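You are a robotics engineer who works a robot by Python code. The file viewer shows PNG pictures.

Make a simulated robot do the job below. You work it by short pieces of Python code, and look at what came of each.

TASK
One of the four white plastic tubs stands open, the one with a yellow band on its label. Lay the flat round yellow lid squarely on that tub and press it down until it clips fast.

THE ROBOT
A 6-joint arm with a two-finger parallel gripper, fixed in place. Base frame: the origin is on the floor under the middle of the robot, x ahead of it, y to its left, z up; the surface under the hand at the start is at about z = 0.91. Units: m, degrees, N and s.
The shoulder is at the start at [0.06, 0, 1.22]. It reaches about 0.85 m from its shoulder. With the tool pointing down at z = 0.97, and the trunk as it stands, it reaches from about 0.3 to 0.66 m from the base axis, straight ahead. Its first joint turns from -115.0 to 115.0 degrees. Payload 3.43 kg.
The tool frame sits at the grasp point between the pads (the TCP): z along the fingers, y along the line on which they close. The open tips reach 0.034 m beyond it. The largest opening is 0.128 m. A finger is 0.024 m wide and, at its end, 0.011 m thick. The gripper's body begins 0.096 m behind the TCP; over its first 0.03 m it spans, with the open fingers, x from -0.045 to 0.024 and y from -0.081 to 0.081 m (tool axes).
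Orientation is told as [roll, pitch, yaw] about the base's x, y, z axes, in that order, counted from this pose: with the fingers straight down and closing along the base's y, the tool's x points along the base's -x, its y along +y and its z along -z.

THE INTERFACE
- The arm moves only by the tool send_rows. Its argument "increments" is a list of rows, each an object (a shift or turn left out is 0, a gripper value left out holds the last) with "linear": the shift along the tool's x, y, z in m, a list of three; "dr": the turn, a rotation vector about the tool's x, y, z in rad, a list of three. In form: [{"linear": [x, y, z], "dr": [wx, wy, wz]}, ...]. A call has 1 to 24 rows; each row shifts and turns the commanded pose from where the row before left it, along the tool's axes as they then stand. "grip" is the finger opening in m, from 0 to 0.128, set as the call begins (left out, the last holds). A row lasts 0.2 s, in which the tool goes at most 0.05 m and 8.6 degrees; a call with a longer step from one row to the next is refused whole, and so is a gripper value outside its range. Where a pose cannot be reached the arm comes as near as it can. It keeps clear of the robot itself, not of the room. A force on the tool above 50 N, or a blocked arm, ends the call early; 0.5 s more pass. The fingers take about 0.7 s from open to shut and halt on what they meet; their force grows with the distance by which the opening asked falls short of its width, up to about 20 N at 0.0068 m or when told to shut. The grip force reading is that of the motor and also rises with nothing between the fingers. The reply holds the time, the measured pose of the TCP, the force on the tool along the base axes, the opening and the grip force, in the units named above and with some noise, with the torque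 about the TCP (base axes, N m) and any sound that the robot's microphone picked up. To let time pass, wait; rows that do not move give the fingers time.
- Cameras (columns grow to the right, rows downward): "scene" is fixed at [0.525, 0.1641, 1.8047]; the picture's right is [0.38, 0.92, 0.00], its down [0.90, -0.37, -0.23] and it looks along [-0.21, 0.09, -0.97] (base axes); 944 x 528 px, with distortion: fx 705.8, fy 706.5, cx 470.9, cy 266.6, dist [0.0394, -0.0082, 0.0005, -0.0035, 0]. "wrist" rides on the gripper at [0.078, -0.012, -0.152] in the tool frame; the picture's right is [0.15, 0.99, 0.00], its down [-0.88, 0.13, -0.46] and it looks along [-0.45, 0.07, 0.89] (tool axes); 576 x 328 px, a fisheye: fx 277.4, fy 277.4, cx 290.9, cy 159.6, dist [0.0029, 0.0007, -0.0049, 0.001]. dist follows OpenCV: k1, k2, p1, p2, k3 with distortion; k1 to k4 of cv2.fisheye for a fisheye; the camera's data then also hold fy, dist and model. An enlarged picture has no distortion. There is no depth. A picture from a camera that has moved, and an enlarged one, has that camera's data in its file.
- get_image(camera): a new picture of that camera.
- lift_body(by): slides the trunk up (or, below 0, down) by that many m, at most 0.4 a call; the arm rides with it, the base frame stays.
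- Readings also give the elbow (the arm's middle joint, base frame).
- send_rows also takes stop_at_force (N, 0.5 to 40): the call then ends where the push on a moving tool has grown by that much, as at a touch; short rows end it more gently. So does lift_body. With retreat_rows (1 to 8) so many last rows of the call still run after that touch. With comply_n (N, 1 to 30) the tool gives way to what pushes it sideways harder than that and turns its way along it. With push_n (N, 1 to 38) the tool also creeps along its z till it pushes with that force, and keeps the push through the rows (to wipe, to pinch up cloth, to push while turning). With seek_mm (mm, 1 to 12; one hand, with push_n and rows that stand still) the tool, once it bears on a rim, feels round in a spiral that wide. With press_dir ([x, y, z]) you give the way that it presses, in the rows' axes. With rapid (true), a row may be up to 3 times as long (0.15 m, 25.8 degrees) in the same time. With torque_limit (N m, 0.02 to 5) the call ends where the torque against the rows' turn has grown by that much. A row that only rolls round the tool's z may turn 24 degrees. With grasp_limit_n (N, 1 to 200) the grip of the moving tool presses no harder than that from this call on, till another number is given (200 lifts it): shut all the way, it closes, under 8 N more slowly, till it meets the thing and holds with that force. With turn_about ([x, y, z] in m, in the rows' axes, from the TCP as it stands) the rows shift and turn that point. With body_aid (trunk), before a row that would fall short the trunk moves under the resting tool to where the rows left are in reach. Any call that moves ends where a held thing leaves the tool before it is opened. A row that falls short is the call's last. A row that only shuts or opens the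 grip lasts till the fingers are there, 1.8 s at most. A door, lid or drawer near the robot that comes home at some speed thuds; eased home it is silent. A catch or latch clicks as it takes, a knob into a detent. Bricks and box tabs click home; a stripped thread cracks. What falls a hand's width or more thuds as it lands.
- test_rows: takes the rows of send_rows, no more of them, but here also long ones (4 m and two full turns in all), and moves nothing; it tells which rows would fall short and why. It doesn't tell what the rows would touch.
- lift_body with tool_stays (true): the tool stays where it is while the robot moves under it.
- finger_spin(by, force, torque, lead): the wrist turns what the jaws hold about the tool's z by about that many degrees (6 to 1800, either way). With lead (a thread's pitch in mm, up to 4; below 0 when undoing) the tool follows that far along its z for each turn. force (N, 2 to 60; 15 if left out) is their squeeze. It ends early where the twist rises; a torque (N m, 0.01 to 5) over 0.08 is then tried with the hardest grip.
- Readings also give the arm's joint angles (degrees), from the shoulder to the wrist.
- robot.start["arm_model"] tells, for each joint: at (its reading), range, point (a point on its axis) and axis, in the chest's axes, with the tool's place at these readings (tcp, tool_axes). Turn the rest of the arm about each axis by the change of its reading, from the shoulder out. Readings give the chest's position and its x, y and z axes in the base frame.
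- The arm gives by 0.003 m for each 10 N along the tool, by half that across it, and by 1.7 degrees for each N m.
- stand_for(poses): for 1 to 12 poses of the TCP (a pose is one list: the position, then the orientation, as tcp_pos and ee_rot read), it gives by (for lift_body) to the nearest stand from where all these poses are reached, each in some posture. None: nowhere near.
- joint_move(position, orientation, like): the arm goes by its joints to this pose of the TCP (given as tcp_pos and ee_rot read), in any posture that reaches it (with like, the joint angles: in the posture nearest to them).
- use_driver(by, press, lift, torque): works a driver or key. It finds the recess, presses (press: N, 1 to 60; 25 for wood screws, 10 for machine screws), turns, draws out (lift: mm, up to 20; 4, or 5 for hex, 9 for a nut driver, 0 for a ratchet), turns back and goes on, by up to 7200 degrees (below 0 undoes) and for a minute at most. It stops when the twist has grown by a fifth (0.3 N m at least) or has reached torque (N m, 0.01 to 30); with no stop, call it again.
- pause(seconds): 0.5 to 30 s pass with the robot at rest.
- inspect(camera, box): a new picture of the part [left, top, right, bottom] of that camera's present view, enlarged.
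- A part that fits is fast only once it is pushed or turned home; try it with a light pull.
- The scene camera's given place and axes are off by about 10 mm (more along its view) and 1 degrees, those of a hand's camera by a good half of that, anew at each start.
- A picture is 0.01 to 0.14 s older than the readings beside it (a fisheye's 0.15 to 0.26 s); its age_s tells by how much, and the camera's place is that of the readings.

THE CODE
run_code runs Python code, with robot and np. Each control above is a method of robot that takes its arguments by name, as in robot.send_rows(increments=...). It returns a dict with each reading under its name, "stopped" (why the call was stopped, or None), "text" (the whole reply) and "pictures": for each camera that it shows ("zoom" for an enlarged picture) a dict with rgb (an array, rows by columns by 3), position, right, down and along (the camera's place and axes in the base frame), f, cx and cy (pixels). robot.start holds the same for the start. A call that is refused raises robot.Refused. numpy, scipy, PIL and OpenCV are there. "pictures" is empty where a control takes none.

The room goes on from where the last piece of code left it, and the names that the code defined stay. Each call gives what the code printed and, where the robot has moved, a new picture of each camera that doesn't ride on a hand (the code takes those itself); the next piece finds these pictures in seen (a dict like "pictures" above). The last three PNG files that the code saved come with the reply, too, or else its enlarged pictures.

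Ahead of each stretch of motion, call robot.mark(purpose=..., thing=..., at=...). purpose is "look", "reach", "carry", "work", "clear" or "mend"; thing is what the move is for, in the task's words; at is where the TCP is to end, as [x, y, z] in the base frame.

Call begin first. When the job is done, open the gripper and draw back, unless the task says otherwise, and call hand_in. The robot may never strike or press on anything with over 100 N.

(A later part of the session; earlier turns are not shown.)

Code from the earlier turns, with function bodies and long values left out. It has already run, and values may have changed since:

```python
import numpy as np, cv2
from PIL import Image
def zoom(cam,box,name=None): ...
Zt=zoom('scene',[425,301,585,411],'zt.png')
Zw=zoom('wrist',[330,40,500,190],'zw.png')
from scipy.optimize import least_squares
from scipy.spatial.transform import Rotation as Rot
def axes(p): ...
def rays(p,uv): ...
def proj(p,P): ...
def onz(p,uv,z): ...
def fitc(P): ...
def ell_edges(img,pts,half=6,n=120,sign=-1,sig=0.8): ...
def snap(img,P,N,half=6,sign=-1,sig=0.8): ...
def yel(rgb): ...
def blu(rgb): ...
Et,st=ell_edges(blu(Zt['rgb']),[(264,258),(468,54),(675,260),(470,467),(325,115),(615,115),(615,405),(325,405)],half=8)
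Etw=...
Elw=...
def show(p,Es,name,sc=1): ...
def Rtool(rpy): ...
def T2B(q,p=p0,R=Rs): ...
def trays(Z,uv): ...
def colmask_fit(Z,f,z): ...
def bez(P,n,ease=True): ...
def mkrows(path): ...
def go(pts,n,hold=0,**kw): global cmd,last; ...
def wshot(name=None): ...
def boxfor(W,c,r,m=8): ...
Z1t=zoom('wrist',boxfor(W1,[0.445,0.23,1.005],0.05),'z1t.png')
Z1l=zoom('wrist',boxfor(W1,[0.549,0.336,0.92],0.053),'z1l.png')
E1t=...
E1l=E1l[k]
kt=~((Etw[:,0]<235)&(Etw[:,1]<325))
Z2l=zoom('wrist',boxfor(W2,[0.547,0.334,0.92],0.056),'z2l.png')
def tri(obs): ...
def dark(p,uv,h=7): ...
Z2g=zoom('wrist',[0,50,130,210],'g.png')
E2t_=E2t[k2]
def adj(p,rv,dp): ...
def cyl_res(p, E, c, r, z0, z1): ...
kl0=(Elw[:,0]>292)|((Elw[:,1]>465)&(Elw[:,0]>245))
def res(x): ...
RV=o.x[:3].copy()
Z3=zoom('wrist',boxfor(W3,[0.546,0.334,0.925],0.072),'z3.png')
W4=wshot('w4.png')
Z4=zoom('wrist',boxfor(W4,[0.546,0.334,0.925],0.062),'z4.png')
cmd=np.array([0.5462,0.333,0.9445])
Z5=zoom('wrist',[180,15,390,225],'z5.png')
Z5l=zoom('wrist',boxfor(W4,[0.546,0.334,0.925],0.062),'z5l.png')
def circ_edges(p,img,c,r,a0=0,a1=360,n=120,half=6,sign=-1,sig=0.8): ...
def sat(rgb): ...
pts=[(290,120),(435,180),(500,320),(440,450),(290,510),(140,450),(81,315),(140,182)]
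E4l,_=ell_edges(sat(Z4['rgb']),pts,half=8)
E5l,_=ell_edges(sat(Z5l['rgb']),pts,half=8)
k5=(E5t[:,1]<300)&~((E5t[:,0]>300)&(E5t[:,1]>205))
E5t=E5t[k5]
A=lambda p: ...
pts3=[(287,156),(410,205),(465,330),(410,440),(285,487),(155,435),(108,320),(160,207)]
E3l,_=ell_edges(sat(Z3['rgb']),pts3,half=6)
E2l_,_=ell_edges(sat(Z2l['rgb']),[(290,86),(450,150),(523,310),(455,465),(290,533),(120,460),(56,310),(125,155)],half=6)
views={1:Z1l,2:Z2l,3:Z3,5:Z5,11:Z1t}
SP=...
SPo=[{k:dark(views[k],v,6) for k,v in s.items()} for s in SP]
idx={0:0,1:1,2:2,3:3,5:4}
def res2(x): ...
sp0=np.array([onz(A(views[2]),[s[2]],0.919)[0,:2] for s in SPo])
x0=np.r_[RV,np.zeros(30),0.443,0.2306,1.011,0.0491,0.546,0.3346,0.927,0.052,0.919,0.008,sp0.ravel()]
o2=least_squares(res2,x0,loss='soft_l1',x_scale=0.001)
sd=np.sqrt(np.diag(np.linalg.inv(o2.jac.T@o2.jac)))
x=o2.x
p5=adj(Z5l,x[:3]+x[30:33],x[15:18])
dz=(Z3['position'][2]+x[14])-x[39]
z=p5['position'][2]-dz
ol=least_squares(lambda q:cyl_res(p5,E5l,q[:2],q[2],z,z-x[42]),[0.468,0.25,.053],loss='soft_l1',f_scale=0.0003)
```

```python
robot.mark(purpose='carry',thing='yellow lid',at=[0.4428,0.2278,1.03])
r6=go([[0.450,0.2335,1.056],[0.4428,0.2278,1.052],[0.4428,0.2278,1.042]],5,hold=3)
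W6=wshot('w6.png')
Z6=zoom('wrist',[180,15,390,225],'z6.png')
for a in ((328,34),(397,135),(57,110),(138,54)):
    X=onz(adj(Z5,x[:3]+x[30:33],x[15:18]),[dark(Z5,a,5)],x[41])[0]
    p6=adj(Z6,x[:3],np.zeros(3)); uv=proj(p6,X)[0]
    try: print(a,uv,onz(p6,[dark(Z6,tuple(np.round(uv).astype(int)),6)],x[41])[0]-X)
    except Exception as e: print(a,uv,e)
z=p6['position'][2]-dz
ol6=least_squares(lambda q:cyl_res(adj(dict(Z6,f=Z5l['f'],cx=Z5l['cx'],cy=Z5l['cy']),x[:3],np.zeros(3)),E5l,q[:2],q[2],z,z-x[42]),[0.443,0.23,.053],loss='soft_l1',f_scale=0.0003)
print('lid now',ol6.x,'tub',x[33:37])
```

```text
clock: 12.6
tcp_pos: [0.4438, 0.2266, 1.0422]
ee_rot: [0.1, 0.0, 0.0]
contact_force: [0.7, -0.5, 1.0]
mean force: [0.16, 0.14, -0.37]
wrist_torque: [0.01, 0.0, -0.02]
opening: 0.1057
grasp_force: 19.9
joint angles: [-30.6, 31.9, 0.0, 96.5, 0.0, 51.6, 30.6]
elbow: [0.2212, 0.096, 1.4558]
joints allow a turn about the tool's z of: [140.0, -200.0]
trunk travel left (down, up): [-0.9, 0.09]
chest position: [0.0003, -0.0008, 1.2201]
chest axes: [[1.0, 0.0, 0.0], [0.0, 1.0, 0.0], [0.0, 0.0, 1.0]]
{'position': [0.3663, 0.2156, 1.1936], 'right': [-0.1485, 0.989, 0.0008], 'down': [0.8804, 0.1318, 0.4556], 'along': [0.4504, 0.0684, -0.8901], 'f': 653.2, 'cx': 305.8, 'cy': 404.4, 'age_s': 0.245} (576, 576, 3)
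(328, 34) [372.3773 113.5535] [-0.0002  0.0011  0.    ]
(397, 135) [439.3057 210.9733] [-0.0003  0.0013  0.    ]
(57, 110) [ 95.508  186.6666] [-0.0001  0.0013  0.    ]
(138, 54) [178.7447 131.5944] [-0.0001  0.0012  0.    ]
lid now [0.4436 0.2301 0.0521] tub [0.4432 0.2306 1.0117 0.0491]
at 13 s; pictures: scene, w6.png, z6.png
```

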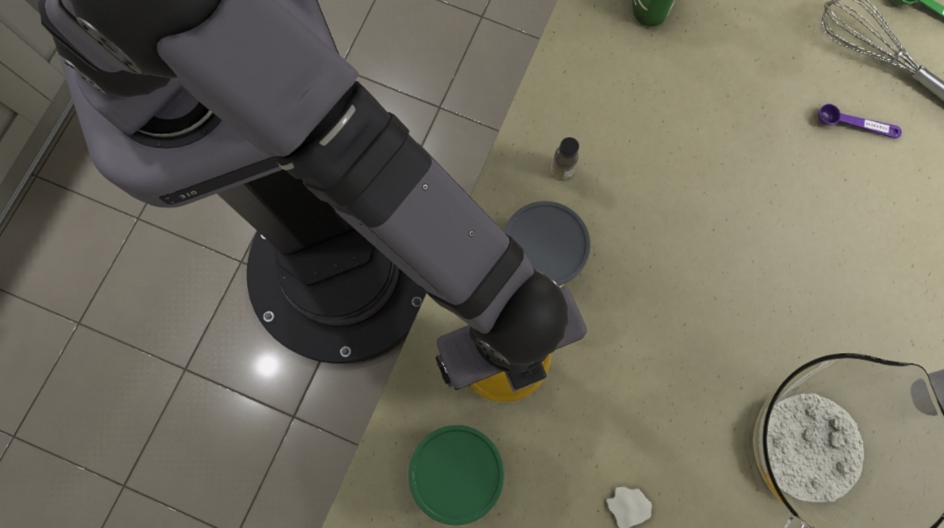

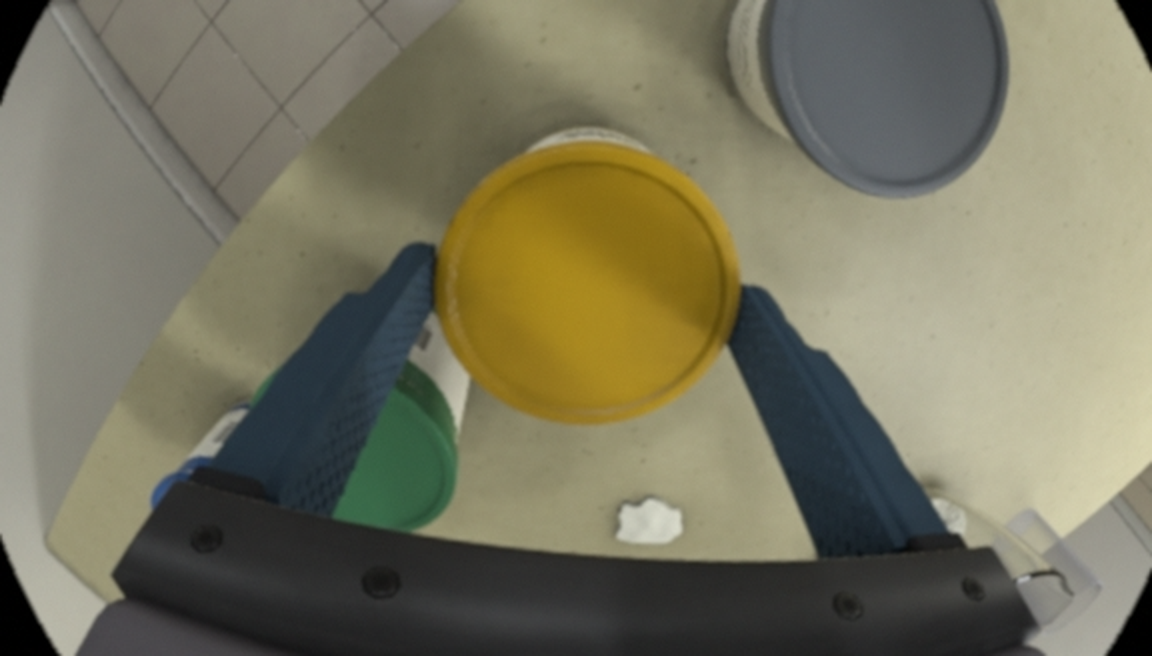

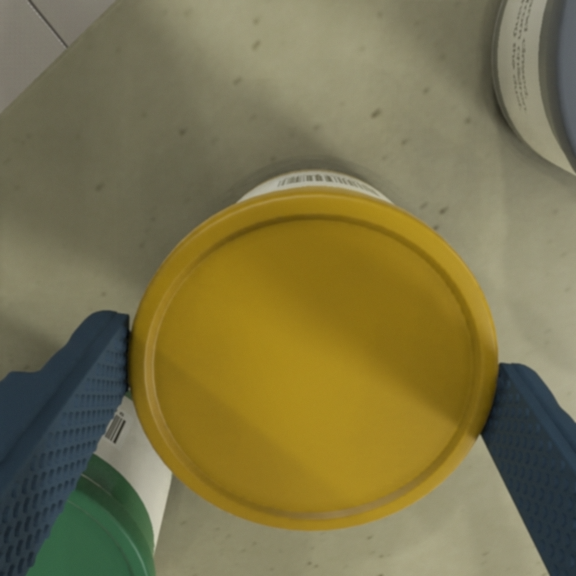

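```python
robot.mark(purpose='carry',thing='yellow lid',at=[0.4423,0.2292,1.028])
path=np.array([cmd,[0.4423,0.2292,1.0402]]+[[0.4423,0.2292,z] for z in np.arange(1.0385,1.0245,-0.0015)])
r7=robot.send_rows(increments=mkrows(path),stop_at_force=4); print(r7['text'])
W7=wshot('w7.png')
Z7=zoom('wrist',[180,15,390,225],'z7.png')
Z7l=zoom('wrist',boxfor(W4,[0.546,0.334,0.925],0.062))
def lidcheck(Z,Zl_):
    p=adj(Z,x[:3],np.zeros(3))
    for a in ((328,34),(397,135),(57,110),(138,54)):
        X=onz(adj(Z5,x[:3]+x[30:33],x[15:18]),[dark(Z5,a,5)],x[41])[0]; uv=proj(p,X)[0]
        print(onz(p,[dark(Z,tuple(np.round(uv).astype(int)),6)],x[41])[0]-X)
    E,_=ell_edges(sat(Zl_['rgb']),pts,half=8); print(cv2.fitEllipse(E.astype(np.float32)))
    z=p['position'][2]-dz
    print(least_squares(lambda q:cyl_res(adj(Zl_,x[:3],np.zeros(3)),E,q[:2],q[2],z,z-x[42]),[0.443,0.23,.053],loss='soft_l1',f_scale=0.0003).x,z)
lidcheck(Z7,Z7l)
```

```text
clock: 14.6
tcp_pos: [0.443, 0.2295, 1.0358]
ee_rot: [0.1, 0.0, 0.0]
contact_force: [0.1, -0.6, 0.9]
wrist_torque: [-0.01, -0.03, -0.02]
opening: 0.1057
grasp_force: 19.8
joint angles: [-30.9, 32.7, 0.0, 96.5, 0.0, 50.8, 30.9]
elbow: [0.2232, 0.0976, 1.4494]
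joints allow a turn about the tool's z of: [140.0, -200.0]
trunk travel left (down, up): [-0.9, 0.09]
chest position: [0.0002, -0.0008, 1.2201]
chest axes: [[1.0, 0.0, 0.0001], [0.0, 1.0, 0.0], [-0.0001, 0.0, 1.0]]
stopped in row 7: the force on the tool changed by as much as was asked; the commanded pose now lies on the row's line, as far along as the tool got
{'position': [0.366, 0.2175, 1.1864], 'right': [-0.1458, 0.9893, 0.0007], 'down': [0.8803, 0.1295, 0.4564], 'along': [0.4514, 0.0672, -0.8898], 'f': 653.2, 'cx': 305.8, 'cy': 404.4, 'age_s': 0.221} (576, 576, 3)
{'position': [0.366, 0.2175, 1.1864], 'right': [-0.1458, 0.9893, 0.0007], 'down': [0.8803, 0.1295, 0.4564], 'along': [0.4514, 0.0672, -0.8898], 'f': 742.7, 'cx': 281.0, 'cy': 365.2, 'age_s': 0.221} (576, 576, 3)
[-0.0002  0.0005  0.    ]
[-0.0002  0.0004  0.    ]
[-0.0005  0.0008  0.    ]
[-0.0003  0.0007  0.    ]
((289.0292053222656, 314.2352600097656), (388.3736267089844, 420.4199523925781), 88.04962921142578)
[0.4435 0.2318 0.0521] 1.0182747191243178
at 15 s; pictures: scene, w7.png, z7.png
```

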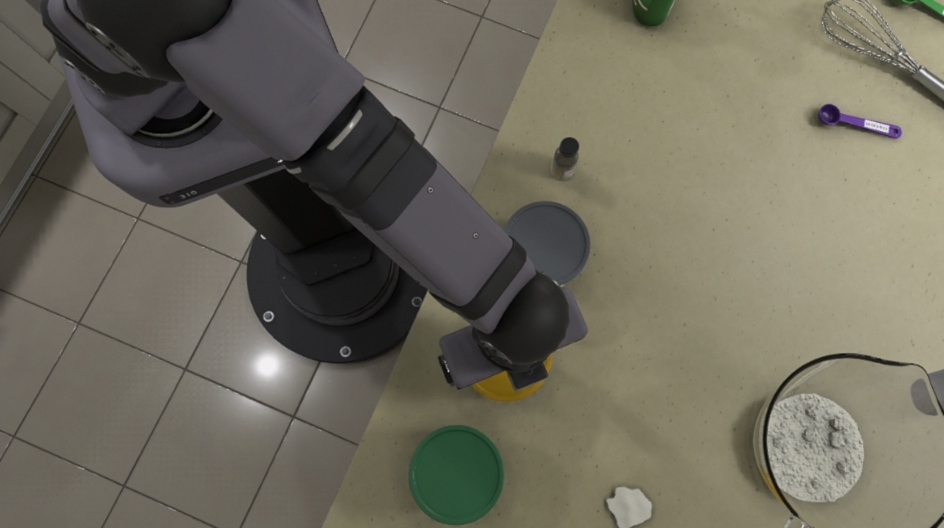

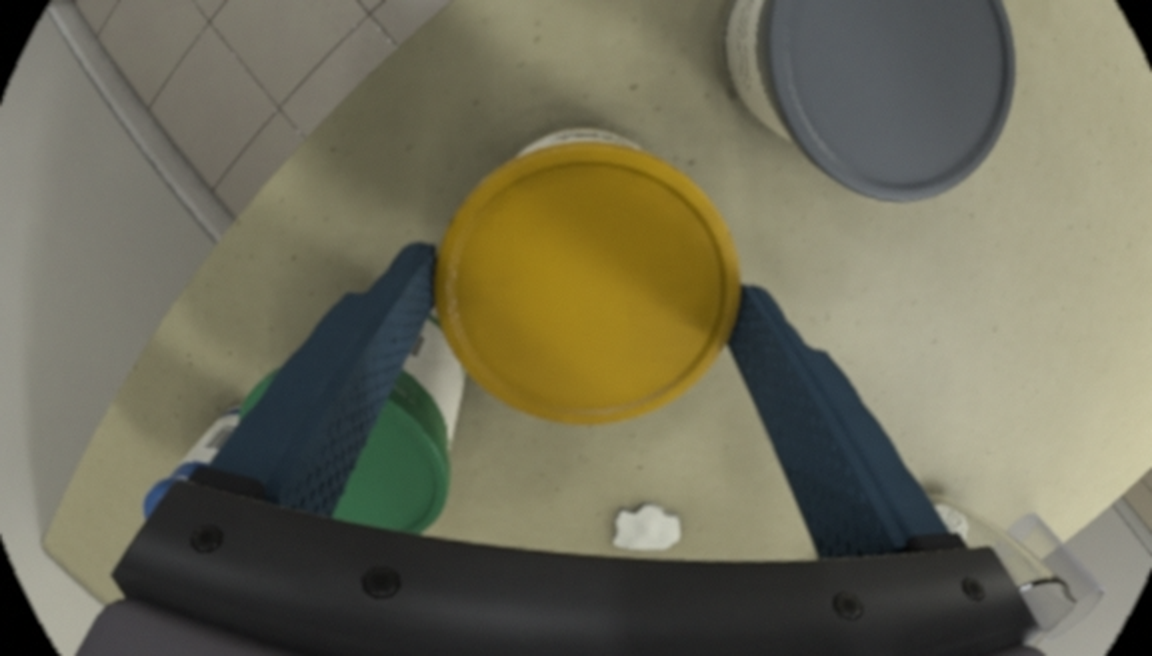

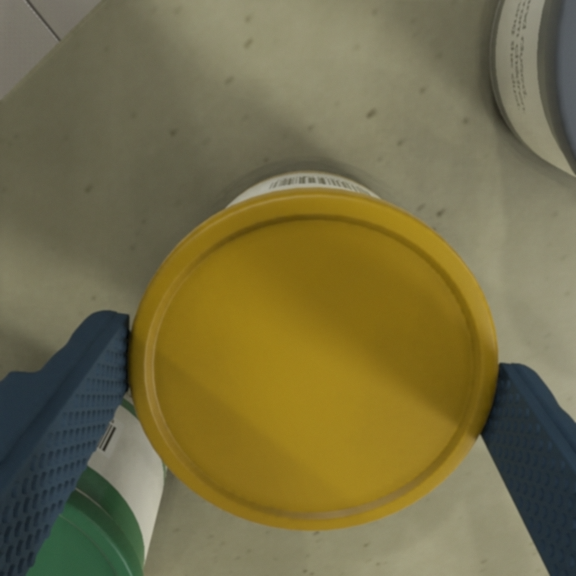

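```python
robot.mark(purpose='work',thing='yellow lid',at=[0.4425,0.2292,1.029])
r8=robot.send_rows(increments=[{'linear':[0,0,0]}]*10,push_n=26); print(r8['text'])
W8=wshot('w8.png')
Z8=zoom('wrist',[180,15,390,225],'z8.png')
Z8l=zoom('wrist',boxfor(W4,[0.546,0.334,0.925],0.062),'z8l.png')
lidcheck(Z8,Z8l)
```

```text
clock: 16.9
tcp_pos: [0.4443, 0.2279, 1.018]
ee_rot: [-0.2, -0.4, 0.0]
contact_force: [-0.6, -4.4, 19.7]
mean force: [-1.0, -2.66, 16.33]
wrist_torque: [-0.22, 0.08, 0.03]
opening: 0.1062
grasp_force: 19.9
joint angles: [-31.0, 34.9, 0.0, 96.7, -0.4, 48.4, 31.3]
elbow: [0.2315, 0.1035, 1.4456]
joints allow a turn about the tool's z of: [140.0, -200.0]
trunk travel left (down, up): [-0.9, 0.09]
chest position: [-0.0018, -0.0014, 1.2193]
chest axes: [[1.0, 0.0, 0.0014], [0.0, 1.0, 0.0012], [-0.0014, -0.0012, 1.0]]
heard: snap
{'position': [0.3662, 0.2171, 1.1704], 'right': [-0.1469, 0.9892, -0.0027], 'down': [0.8785, 0.1317, 0.4592], 'along': [0.4546, 0.0652, -0.8883], 'f': 653.2, 'cx': 305.8, 'cy': 404.4, 'age_s': 0.224} (576, 576, 3)
{'position': [0.3662, 0.2171, 1.1704], 'right': [-0.1469, 0.9892, -0.0027], 'down': [0.8785, 0.1317, 0.4592], 'along': [0.4546, 0.0652, -0.8883], 'f': 742.7, 'cx': 281.0, 'cy': 365.2, 'age_s': 0.224} (576, 576, 3)
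[-0.0001 -0.0002  0.    ]
[-0.0003 -0.0004  0.    ]
[-0.0004  0.0006  0.    ]
[-0.0001  0.0004  0.    ]
((290.63214111328125, 312.0270690917969), (380.73504638671875, 422.0558166503906), 91.79623413085938)
[0.4438 0.2314 0.0515] 1.002274719124318
at 17 s; pictures: scene, w8.png, z8.png, z8l.png
```

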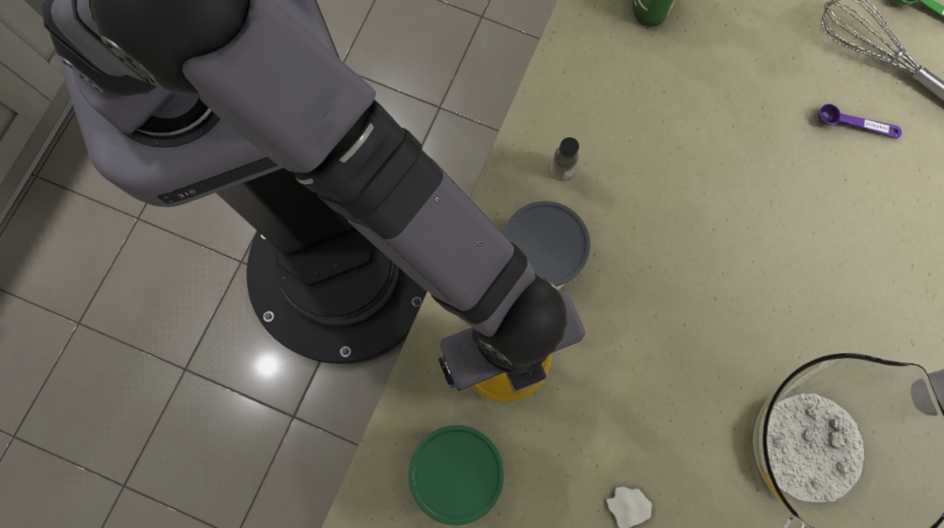

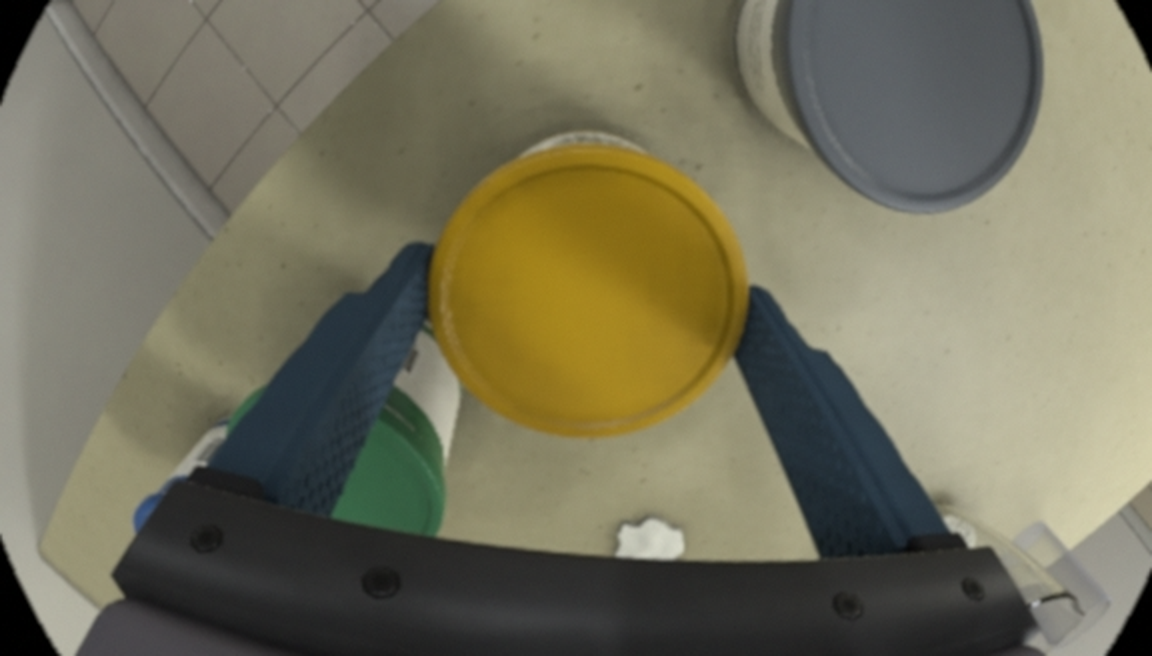

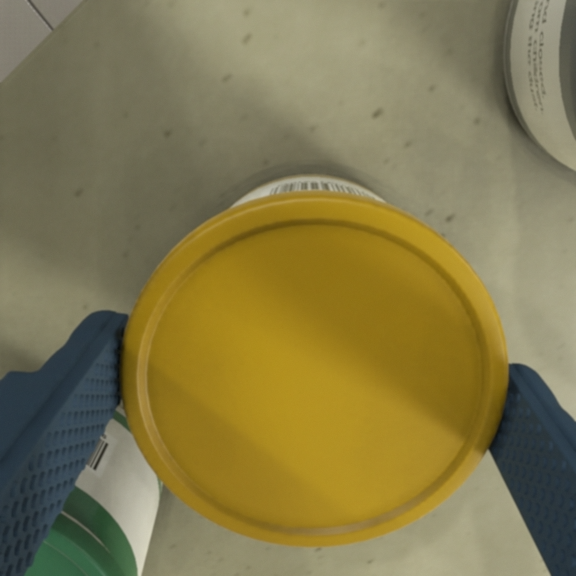

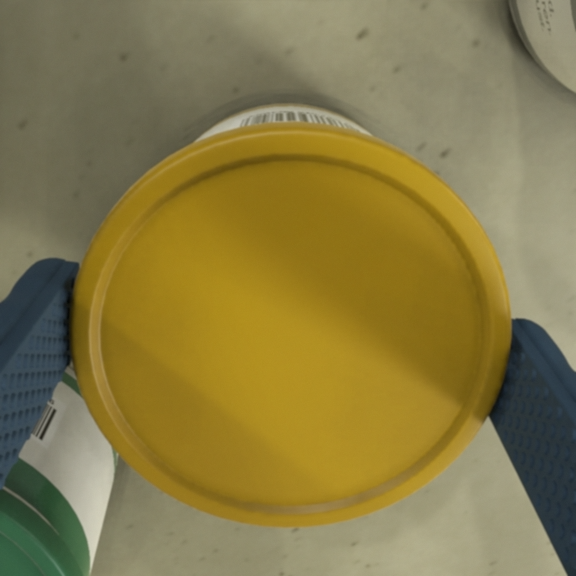

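```python
pts8=[(290,123),(445,190),(512,330),(450,462),(290,526),(135,462),(72,325),(135,188)]
E8,_=ell_edges(sat(Z8l['rgb']),pts8,half=8)
def lidpose(Z,E,c0,r=0.052,hl=0.0071):
    p=adj(Z,x[:3],np.zeros(3)); d=rays(p,E); C=p['position']
    def f(q):
        Rl=Rot.from_rotvec([q[3],q[4],0]).as_matrix(); c=(C-q[:3])@Rl; dd=d@Rl
        a=(c+dd*((0-c[2])/dd[:,2])[:,None])[:,:2]; b=(c+dd*((-hl-c[2])/dd[:,2])[:,None])[:,:2]
        e=b-a; t=np.clip(-(a*e).sum(1)/(e*e).sum(1),0,1); return np.linalg.norm(a+e*t[:,None],axis=1)-r
    o=least_squares(f,np.r_[c0,0,0],loss='soft_l1',f_scale=0.0002,x_scale=[.001]*3+[.01]*2)
    o0=least_squares(lambda q:f(np.r_[q,0,0]),c0,loss='soft_l1',f_scale=0.0002)
    return o.x[:3],np.degrees(o.x[3:]),round(np.std(o.fun),5),'level:',o0.x,round(np.std(o0.fun),5)
E7,_=ell_edges(sat(Z7l['rgb']),pts,half=8)
print('on counter',lidpose(Z4,E4l,[0.546,0.335,0.928]))
print('first touch',lidpose(Z7l,E7,[0.443,0.231,1.018]))
print('pressed',lidpose(Z8l,E8,[0.443,0.231,1.012]))
Zgr=zoom('wrist',[360,0,540,120],'gr.png')
Zs8=zoom('scene',[450,330,570,420],'s8.png')
```

```text
on counter (array([0.5469, 0.3351, 0.9294]), array([-0.0997,  0.7205]), np.float64(0.00027), 'level:', array([0.5468, 0.335 , 0.9291]), np.float64(0.00029))
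first touch (array([0.4434, 0.2317, 1.0188]), array([0.0414, 0.3219]), np.float64(0.00015), 'level:', array([0.4433, 0.2317, 1.0186]), np.float64(0.00016))
pressed (array([0.4434, 0.2309, 1.0123]), array([0.1123, 0.3831]), np.float64(0.00017), 'level:', array([0.4434, 0.2309, 1.012 ]), np.float64(0.00019))
{'position': [0.3662, 0.2171, 1.1704], 'right': [-0.1469, 0.9892, -0.0027], 'down': [0.8785, 0.1317, 0.4592], 'along': [0.4546, 0.0652, -0.8883], 'f': 451.8, 'cx': -115.8, 'cy': 542.5, 'age_s': 0.224} (576, 576, 3)
{'position': [0.525, 0.1641, 1.8047], 'right': [0.3826, 0.9239, 0.0], 'down': [0.8991, -0.3724, -0.23], 'along': [-0.2125, 0.088, -0.9732], 'f': 4116.4, 'cx': 243.6, 'cy': -369.2, 'age_s': 0.035} (523, 944, 3)
at 17 s; pictures: gr.png, s8.png
```

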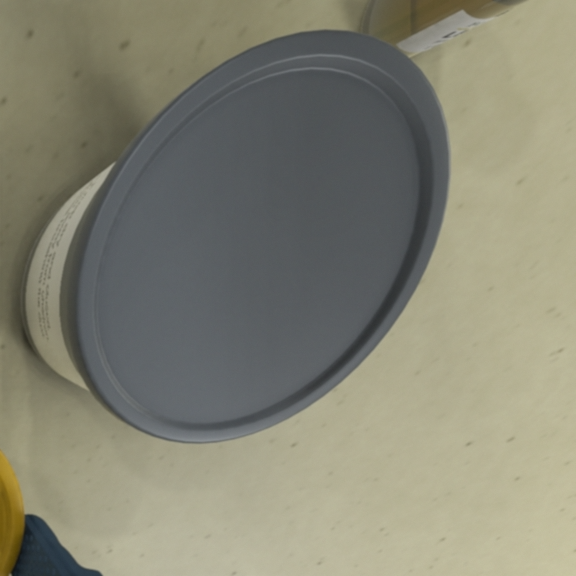

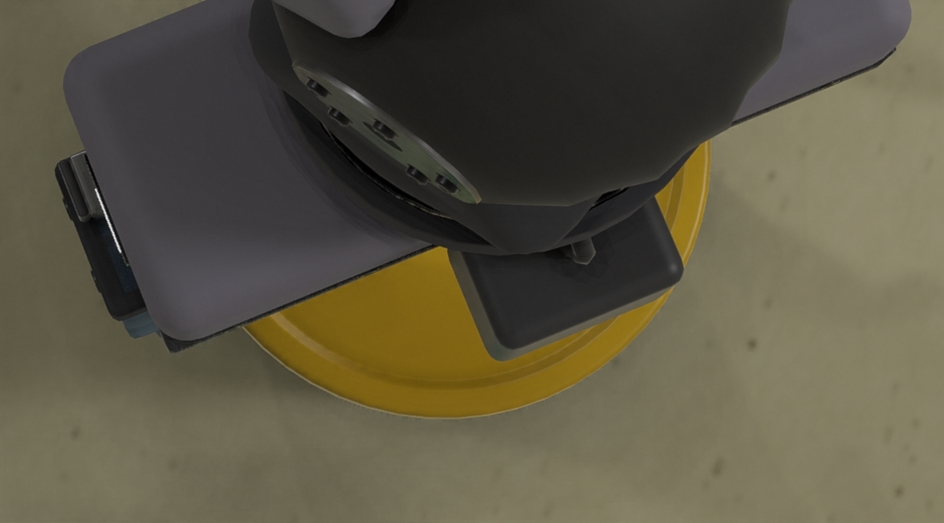

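```python
robot.mark(purpose='work',thing='yellow lid',at=[0.443,0.229,1.022])
r9=robot.send_rows(increments=[{'linear':[0,0,-0.002]}]*5+[{'linear':[0,0,0]}]*4); print(r9['text'])
W9=wshot('w9.png')
Z9l=zoom('wrist',boxfor(W4,[0.546,0.334,0.925],0.062),'z9l.png')
E9,_=ell_edges(sat(Z9l['rgb']),pts8,half=8)
print('pull',lidpose(Z9l,E9,[0.443,0.231,1.015]))
Image.fromarray(np.vstack([cv2.resize(Z['rgb'][20:200,130:470],None,fx=3,fy=3,interpolation=cv2.INTER_CUBIC) for Z in (Z8l,Z9l)])).save('cmp.png')
```

```text
clock: 18.8
tcp_pos: [0.4427, 0.229, 1.0191]
ee_rot: [-0.2, -0.1, -0.1]
contact_force: [0.9, 0.6, -0.3]
mean force: [0.03, -0.03, -0.16]
wrist_torque: [-0.04, -0.06, 0.01]
opening: 0.1056
grasp_force: 19.9
joint angles: [-30.9, 34.4, 0.0, 97.2, -0.1, 48.4, 31.0]
elbow: [0.2285, 0.1011, 1.4459]
joints allow a turn about the tool's z of: [140.0, -200.0]
trunk travel left (down, up): [-0.9, 0.09]
chest position: [-0.0004, -0.0007, 1.219]
chest axes: [[1.0, 0.0, 0.0], [0.0, 1.0, 0.0], [0.0, 0.0, 1.0]]
{'position': [0.3659, 0.2161, 1.1708], 'right': [-0.1471, 0.9891, -0.0016], 'down': [0.8808, 0.1317, 0.4549], 'along': [0.4501, 0.0656, -0.8905], 'f': 742.7, 'cx': 281.0, 'cy': 365.2, 'age_s': 0.22} (576, 576, 3)
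pull (array([0.4422, 0.2299, 1.0141]), array([0.3833, 0.4533]), np.float64(0.00018), 'level:', array([0.4421, 0.2301, 1.0138]), np.float64(0.00021))
at 19 s; pictures: scene, w9.png, z9l.png, cmp.png
```

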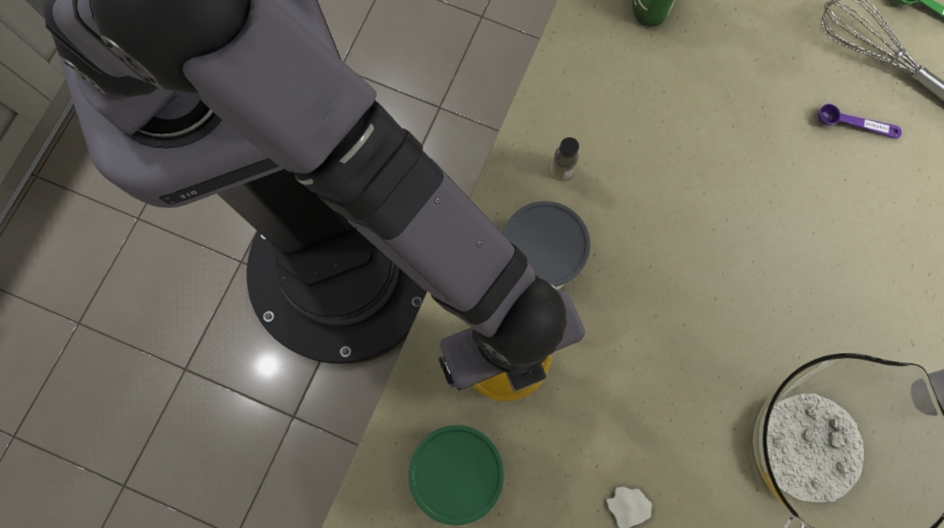

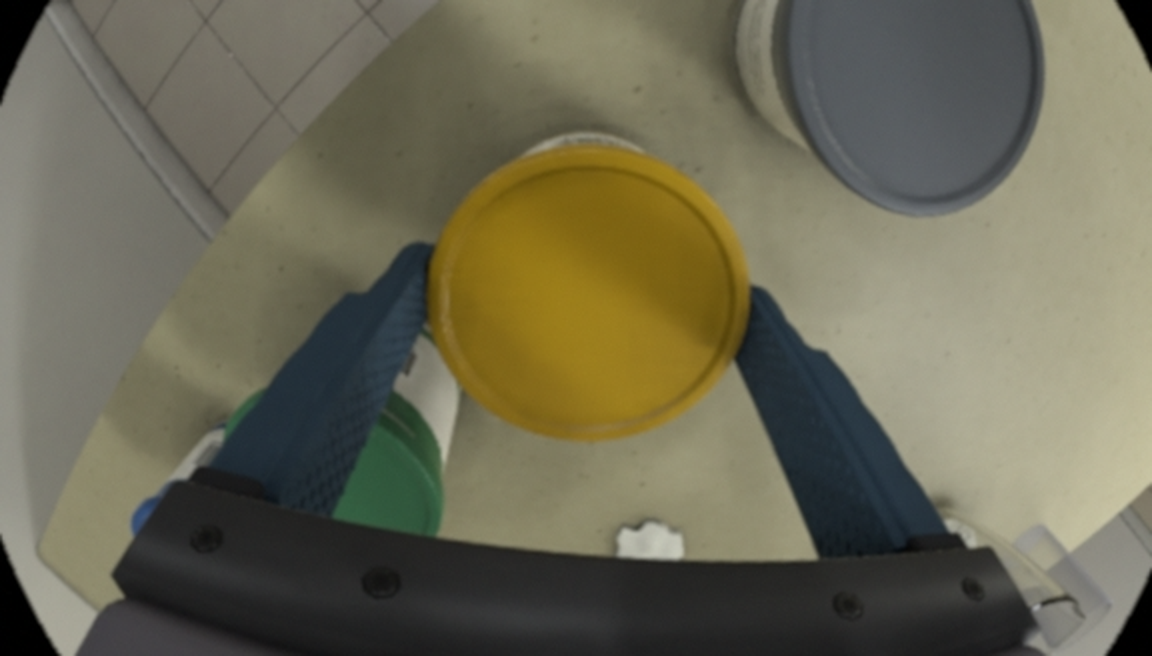

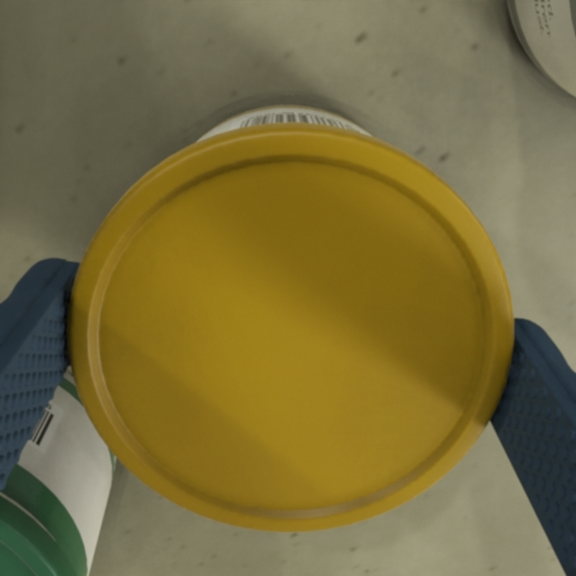

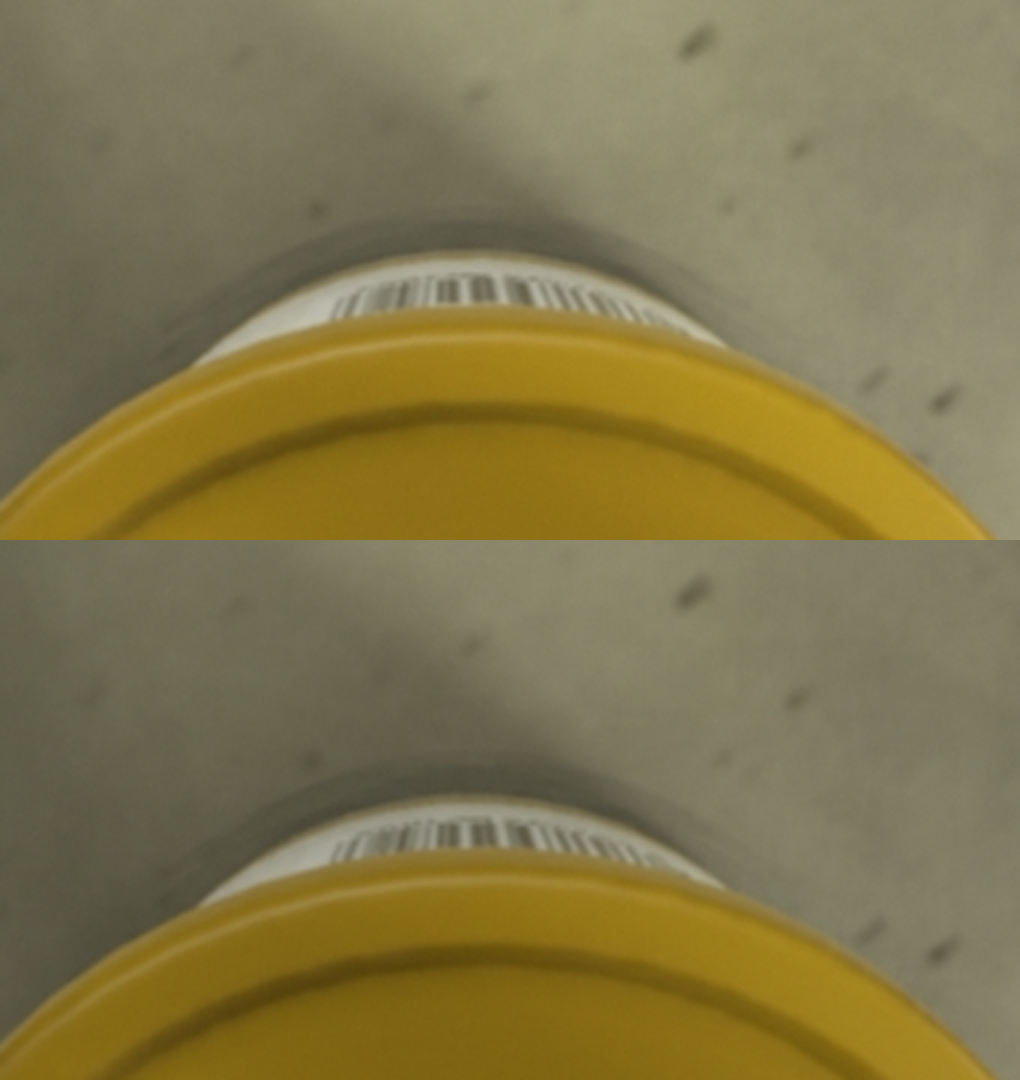

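```python
robot.mark(purpose='work',thing='yellow lid',at=[0.443,0.229,1.025])
r10=robot.send_rows(increments=[{'linear':[0,0,-0.002]}]*3+[{'linear':[0,0,0]}]*5); print(r10['text'])
W10=wshot('w10.png')
Z10l=zoom('wrist',boxfor(W4,[0.546,0.334,0.925],0.062),'z10l.png')
E10,_=ell_edges(sat(Z10l['rgb']),pts8,half=8)
print('pull',lidpose(Z10l,E10,[0.443,0.231,1.02]))
Image.fromarray(np.vstack([cv2.resize(Z['rgb'][20:200,130:470],None,fx=3,fy=3,interpolation=cv2.INTER_CUBIC) for Z in (Z9l,Z10l)])).save('cmp.png')
def base_edge(Z):
    us=np.arange(250,331,10.); P=np.c_[us,105+((us-290)/40)**2*5]
    return snap(blu(Z['rgb']),P,np.tile([0,-1.],(len(us),1)),6,-1)[0][:,1]
for Z in (Z8l,Z9l,Z10l): print(base_edge(Z), dark(Z,(361,37),8))
```

```text
clock: 20.5
tcp_pos: [0.4437, 0.229, 1.0244]
ee_rot: [-0.1, 0.0, -0.1]
contact_force: [0.1, -0.5, -1.1]
mean force: [-0.13, -0.05, -1.44]
wrist_torque: [-0.02, -0.07, 0.0]
opening: 0.1056
grasp_force: 20.5
joint angles: [-30.9, 33.9, 0.0, 96.8, 0.0, 49.3, 30.9]
elbow: [0.2262, 0.0965, 1.4484]
joints allow a turn about the tool's z of: [140.0, -200.0]
trunk travel left (down, up): [-0.9, 0.09]
chest position: [-0.0003, -0.0006, 1.219]
chest axes: [[1.0, 0.0, -0.0001], [0.0, 1.0, -0.0001], [0.0001, 0.0001, 1.0]]
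{'position': [0.3666, 0.2174, 1.1758], 'right': [-0.1459, 0.9892, 0.0005], 'down': [0.881, 0.1297, 0.4551], 'along': [0.4501, 0.0668, -0.8905], 'f': 742.7, 'cx': 281.0, 'cy': 365.2, 'age_s': 0.222} (576, 576, 3)
pull (array([0.4429, 0.2315, 1.0191]), array([0.4802, 0.4772]), np.float64(0.00018), 'level:', array([0.4428, 0.2316, 1.0188]), np.float64(0.00022))
[110.9    108.4125 106.95   106.3125 105.7    106.7125 107.85   109.8125 112.6   ] [361.7127  34.1983]
[112.5    110.1125 108.55   107.6125 107.5    108.1125 109.15   111.2125 113.8   ] [360.372   37.8437]
[112.5    109.9125 108.55   107.6125 107.6    108.1125 109.15   111.3125 113.8   ] [356.2171  36.6926]
at 21 s; pictures: scene, w10.png, z10l.png, cmp.png
```

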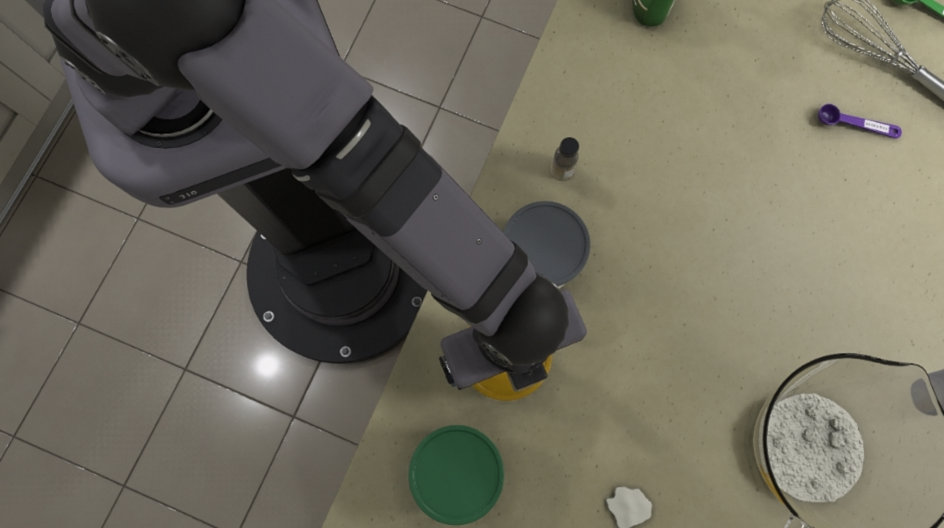

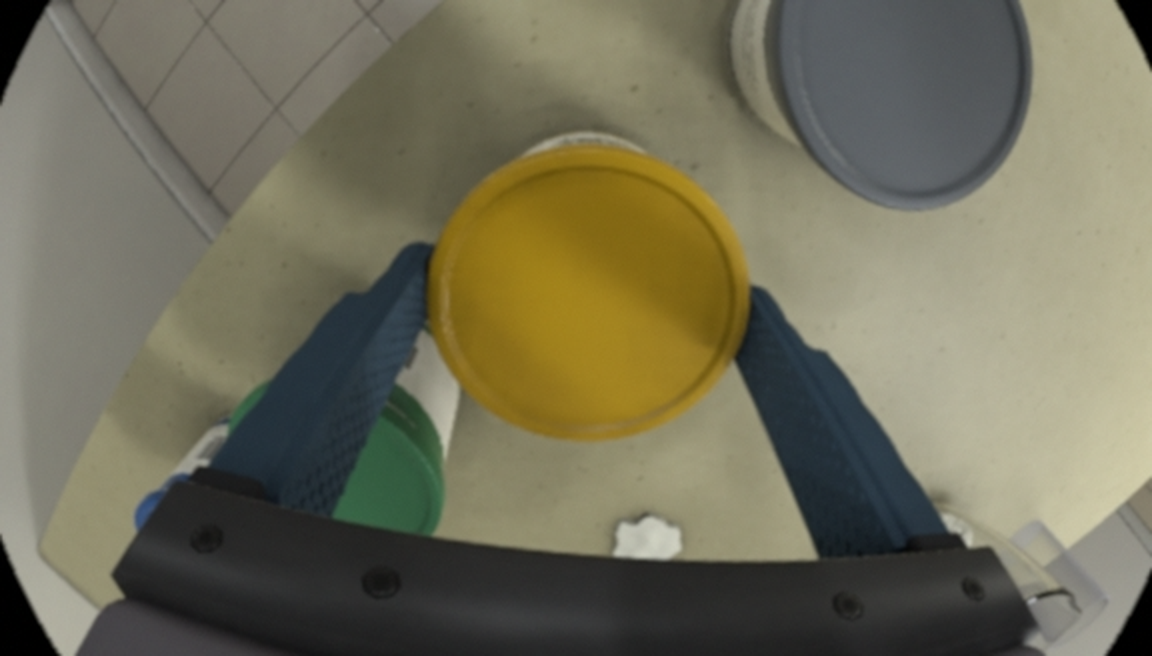

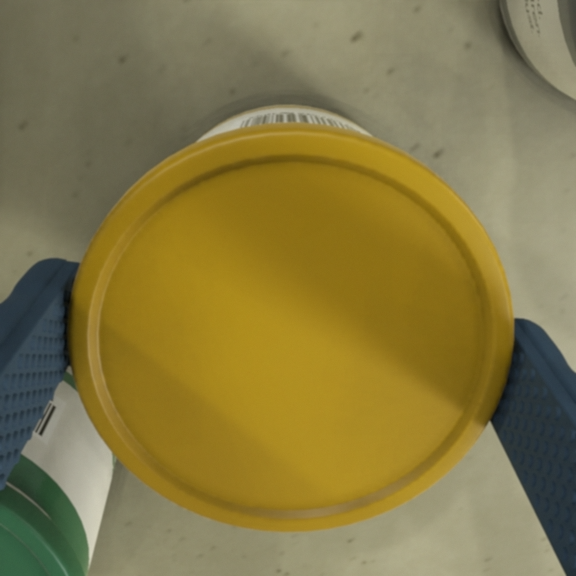

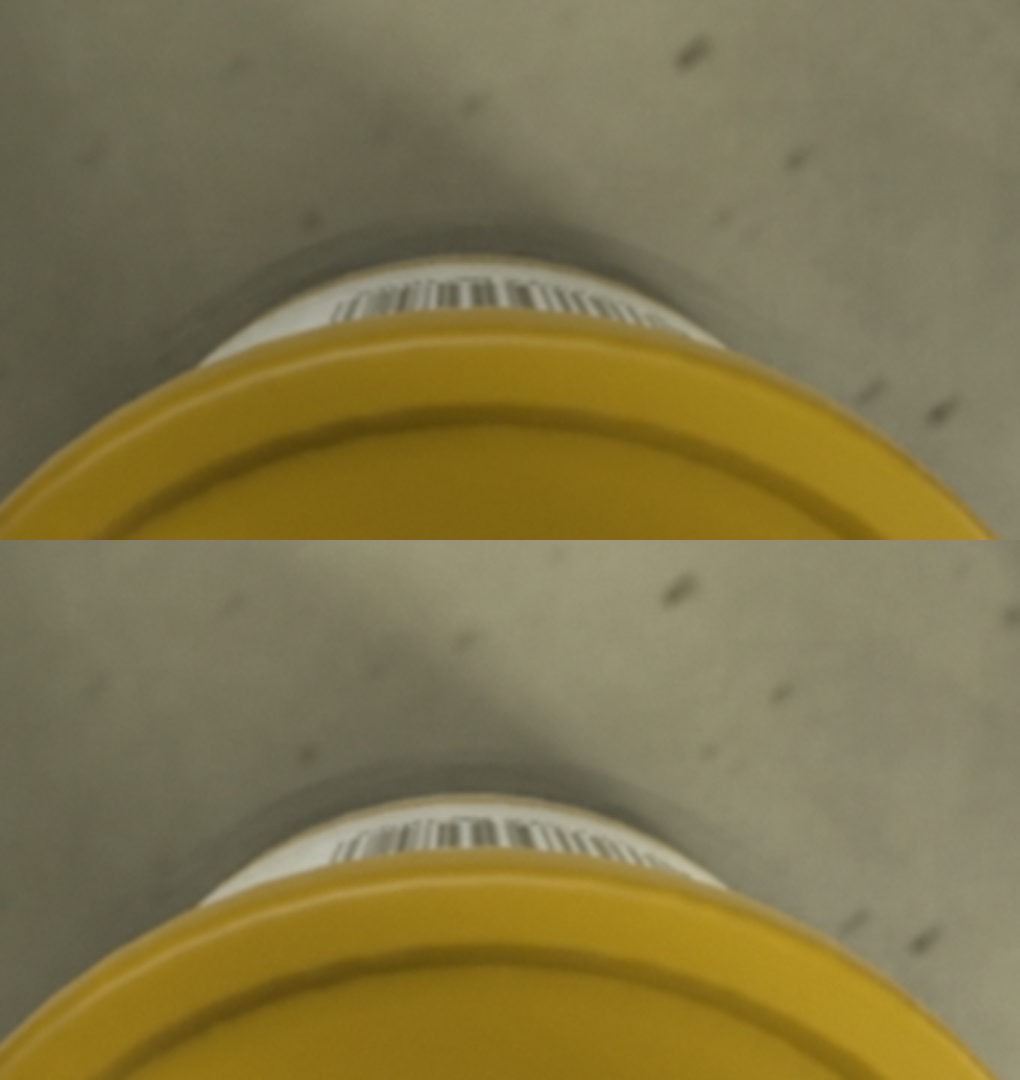

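```python
robot.mark(purpose='carry',thing='tub with the yellow lid',at=[0.443,0.229,1.0185])
r11=robot.send_rows(increments=[{'linear':[0,0,d]} for d in (0.002,0.0025,0.002,0.001)]+[{'linear':[0,0,0]}]*3); print(r11['text'])
```

```text
clock: 22.0
tcp_pos: [0.444, 0.2296, 1.019]
ee_rot: [-0.2, -0.1, -0.1]
contact_force: [-0.3, 0.7, 1.7]
mean force: [-0.46, -0.32, 1.67]
wrist_torque: [-0.06, -0.03, -0.05]
opening: 0.1056
grasp_force: 19.6
joint angles: [-31.0, 34.6, 0.0, 96.9, -0.2, 48.5, 31.1]
elbow: [0.2287, 0.1034, 1.4433]
joints allow a turn about the tool's z of: [140.0, -200.0]
trunk travel left (down, up): [-0.9, 0.09]
chest position: [-0.0006, -0.0007, 1.219]
chest axes: [[1.0, 0.0, 0.0002], [0.0, 1.0, 0.0], [-0.0002, 0.0, 1.0]]
at 22 s; pictures: scene
```

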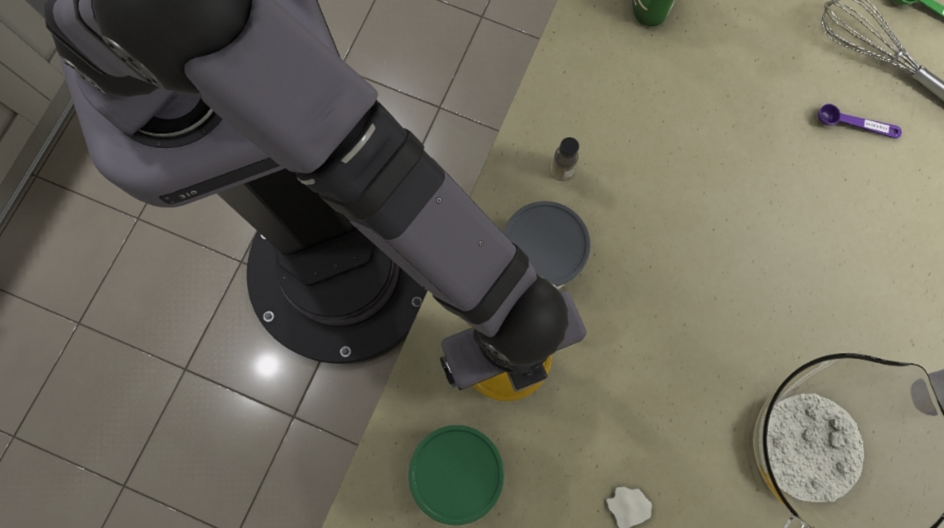

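```python
robot.mark(purpose='clear',thing='yellow lid',at=[0.45,0.11,1.17])
cmd=np.array([0.4435,0.2294,1.018])
path=bez([cmd,[0.4435,0.2294,1.12],[0.4435,0.2294,1.17],[0.45,0.11,1.17]],10)
r12=robot.send_rows(increments=[{'linear':[0,0,0]}]*3+mkrows(path),grip=0.128); print(r12['text'])
W12=wshot('w12.png')
Z12=zoom('wrist',boxfor(W12,[0.443,0.231,1.0],0.07),'z12.png')
Zs12=zoom('scene',[425,301,585,411],'s12.png')
Es,_=ell_edges(sat(Zs12['rgb']),[(250,258),(468,40),(689,260),(470,481),(315,105),(625,105),(625,415),(315,415)],half=10)
print('scene lid',fitc(onz(Zs12,Es,1.008)),'scene rim before',fitc(onz(Zt,Et,1.008)))
```

```text
clock: 25.3
tcp_pos: [0.4502, 0.1089, 1.1713]
ee_rot: [-0.1, 0.0, -0.1]
contact_force: [-0.3, 0.9, -0.3]
wrist_torque: [-0.01, 0.02, -0.01]
opening: 0.1278
grasp_force: 0.0
joint angles: [-15.6, 14.7, 0.0, 96.4, 0.0, 68.8, 15.6]
elbow: [0.1653, 0.0294, 1.4981]
joints allow a turn about the tool's z of: [150.0, -180.0]
trunk travel left (down, up): [-0.9, 0.09]
chest position: [-0.0002, -0.0007, 1.219]
chest axes: [[1.0, 0.0, -0.0001], [0.0, 1.0, 0.0], [0.0001, 0.0, 1.0]]
{'position': [0.373, 0.0964, 1.3235], 'right': [-0.1477, 0.989, 0.0015], 'down': [0.8802, 0.1307, 0.4563], 'along': [0.4511, 0.0687, -0.8898], 'f': 1076.3, 'cx': -136.9, 'cy': 556.6, 'age_s': 0.228} (576, 576, 3)
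{'position': [0.525, 0.1641, 1.8047], 'right': [0.3826, 0.9239, 0.0], 'down': [0.8991, -0.3724, -0.23], 'along': [-0.2125, 0.088, -0.9732], 'f': 3367.1, 'cx': 308.9, 'cy': -164.1, 'age_s': 0.039} (523, 944, 3)
scene lid (array([0.4593, 0.2339, 0.0518]), np.float64(0.0006450001029165139)) scene rim before (array([0.4599, 0.2319, 0.0486]), np.float64(8.529504193790047e-05))
at 25 s; pictures: scene, w12.png, z12.png, s12.png
```

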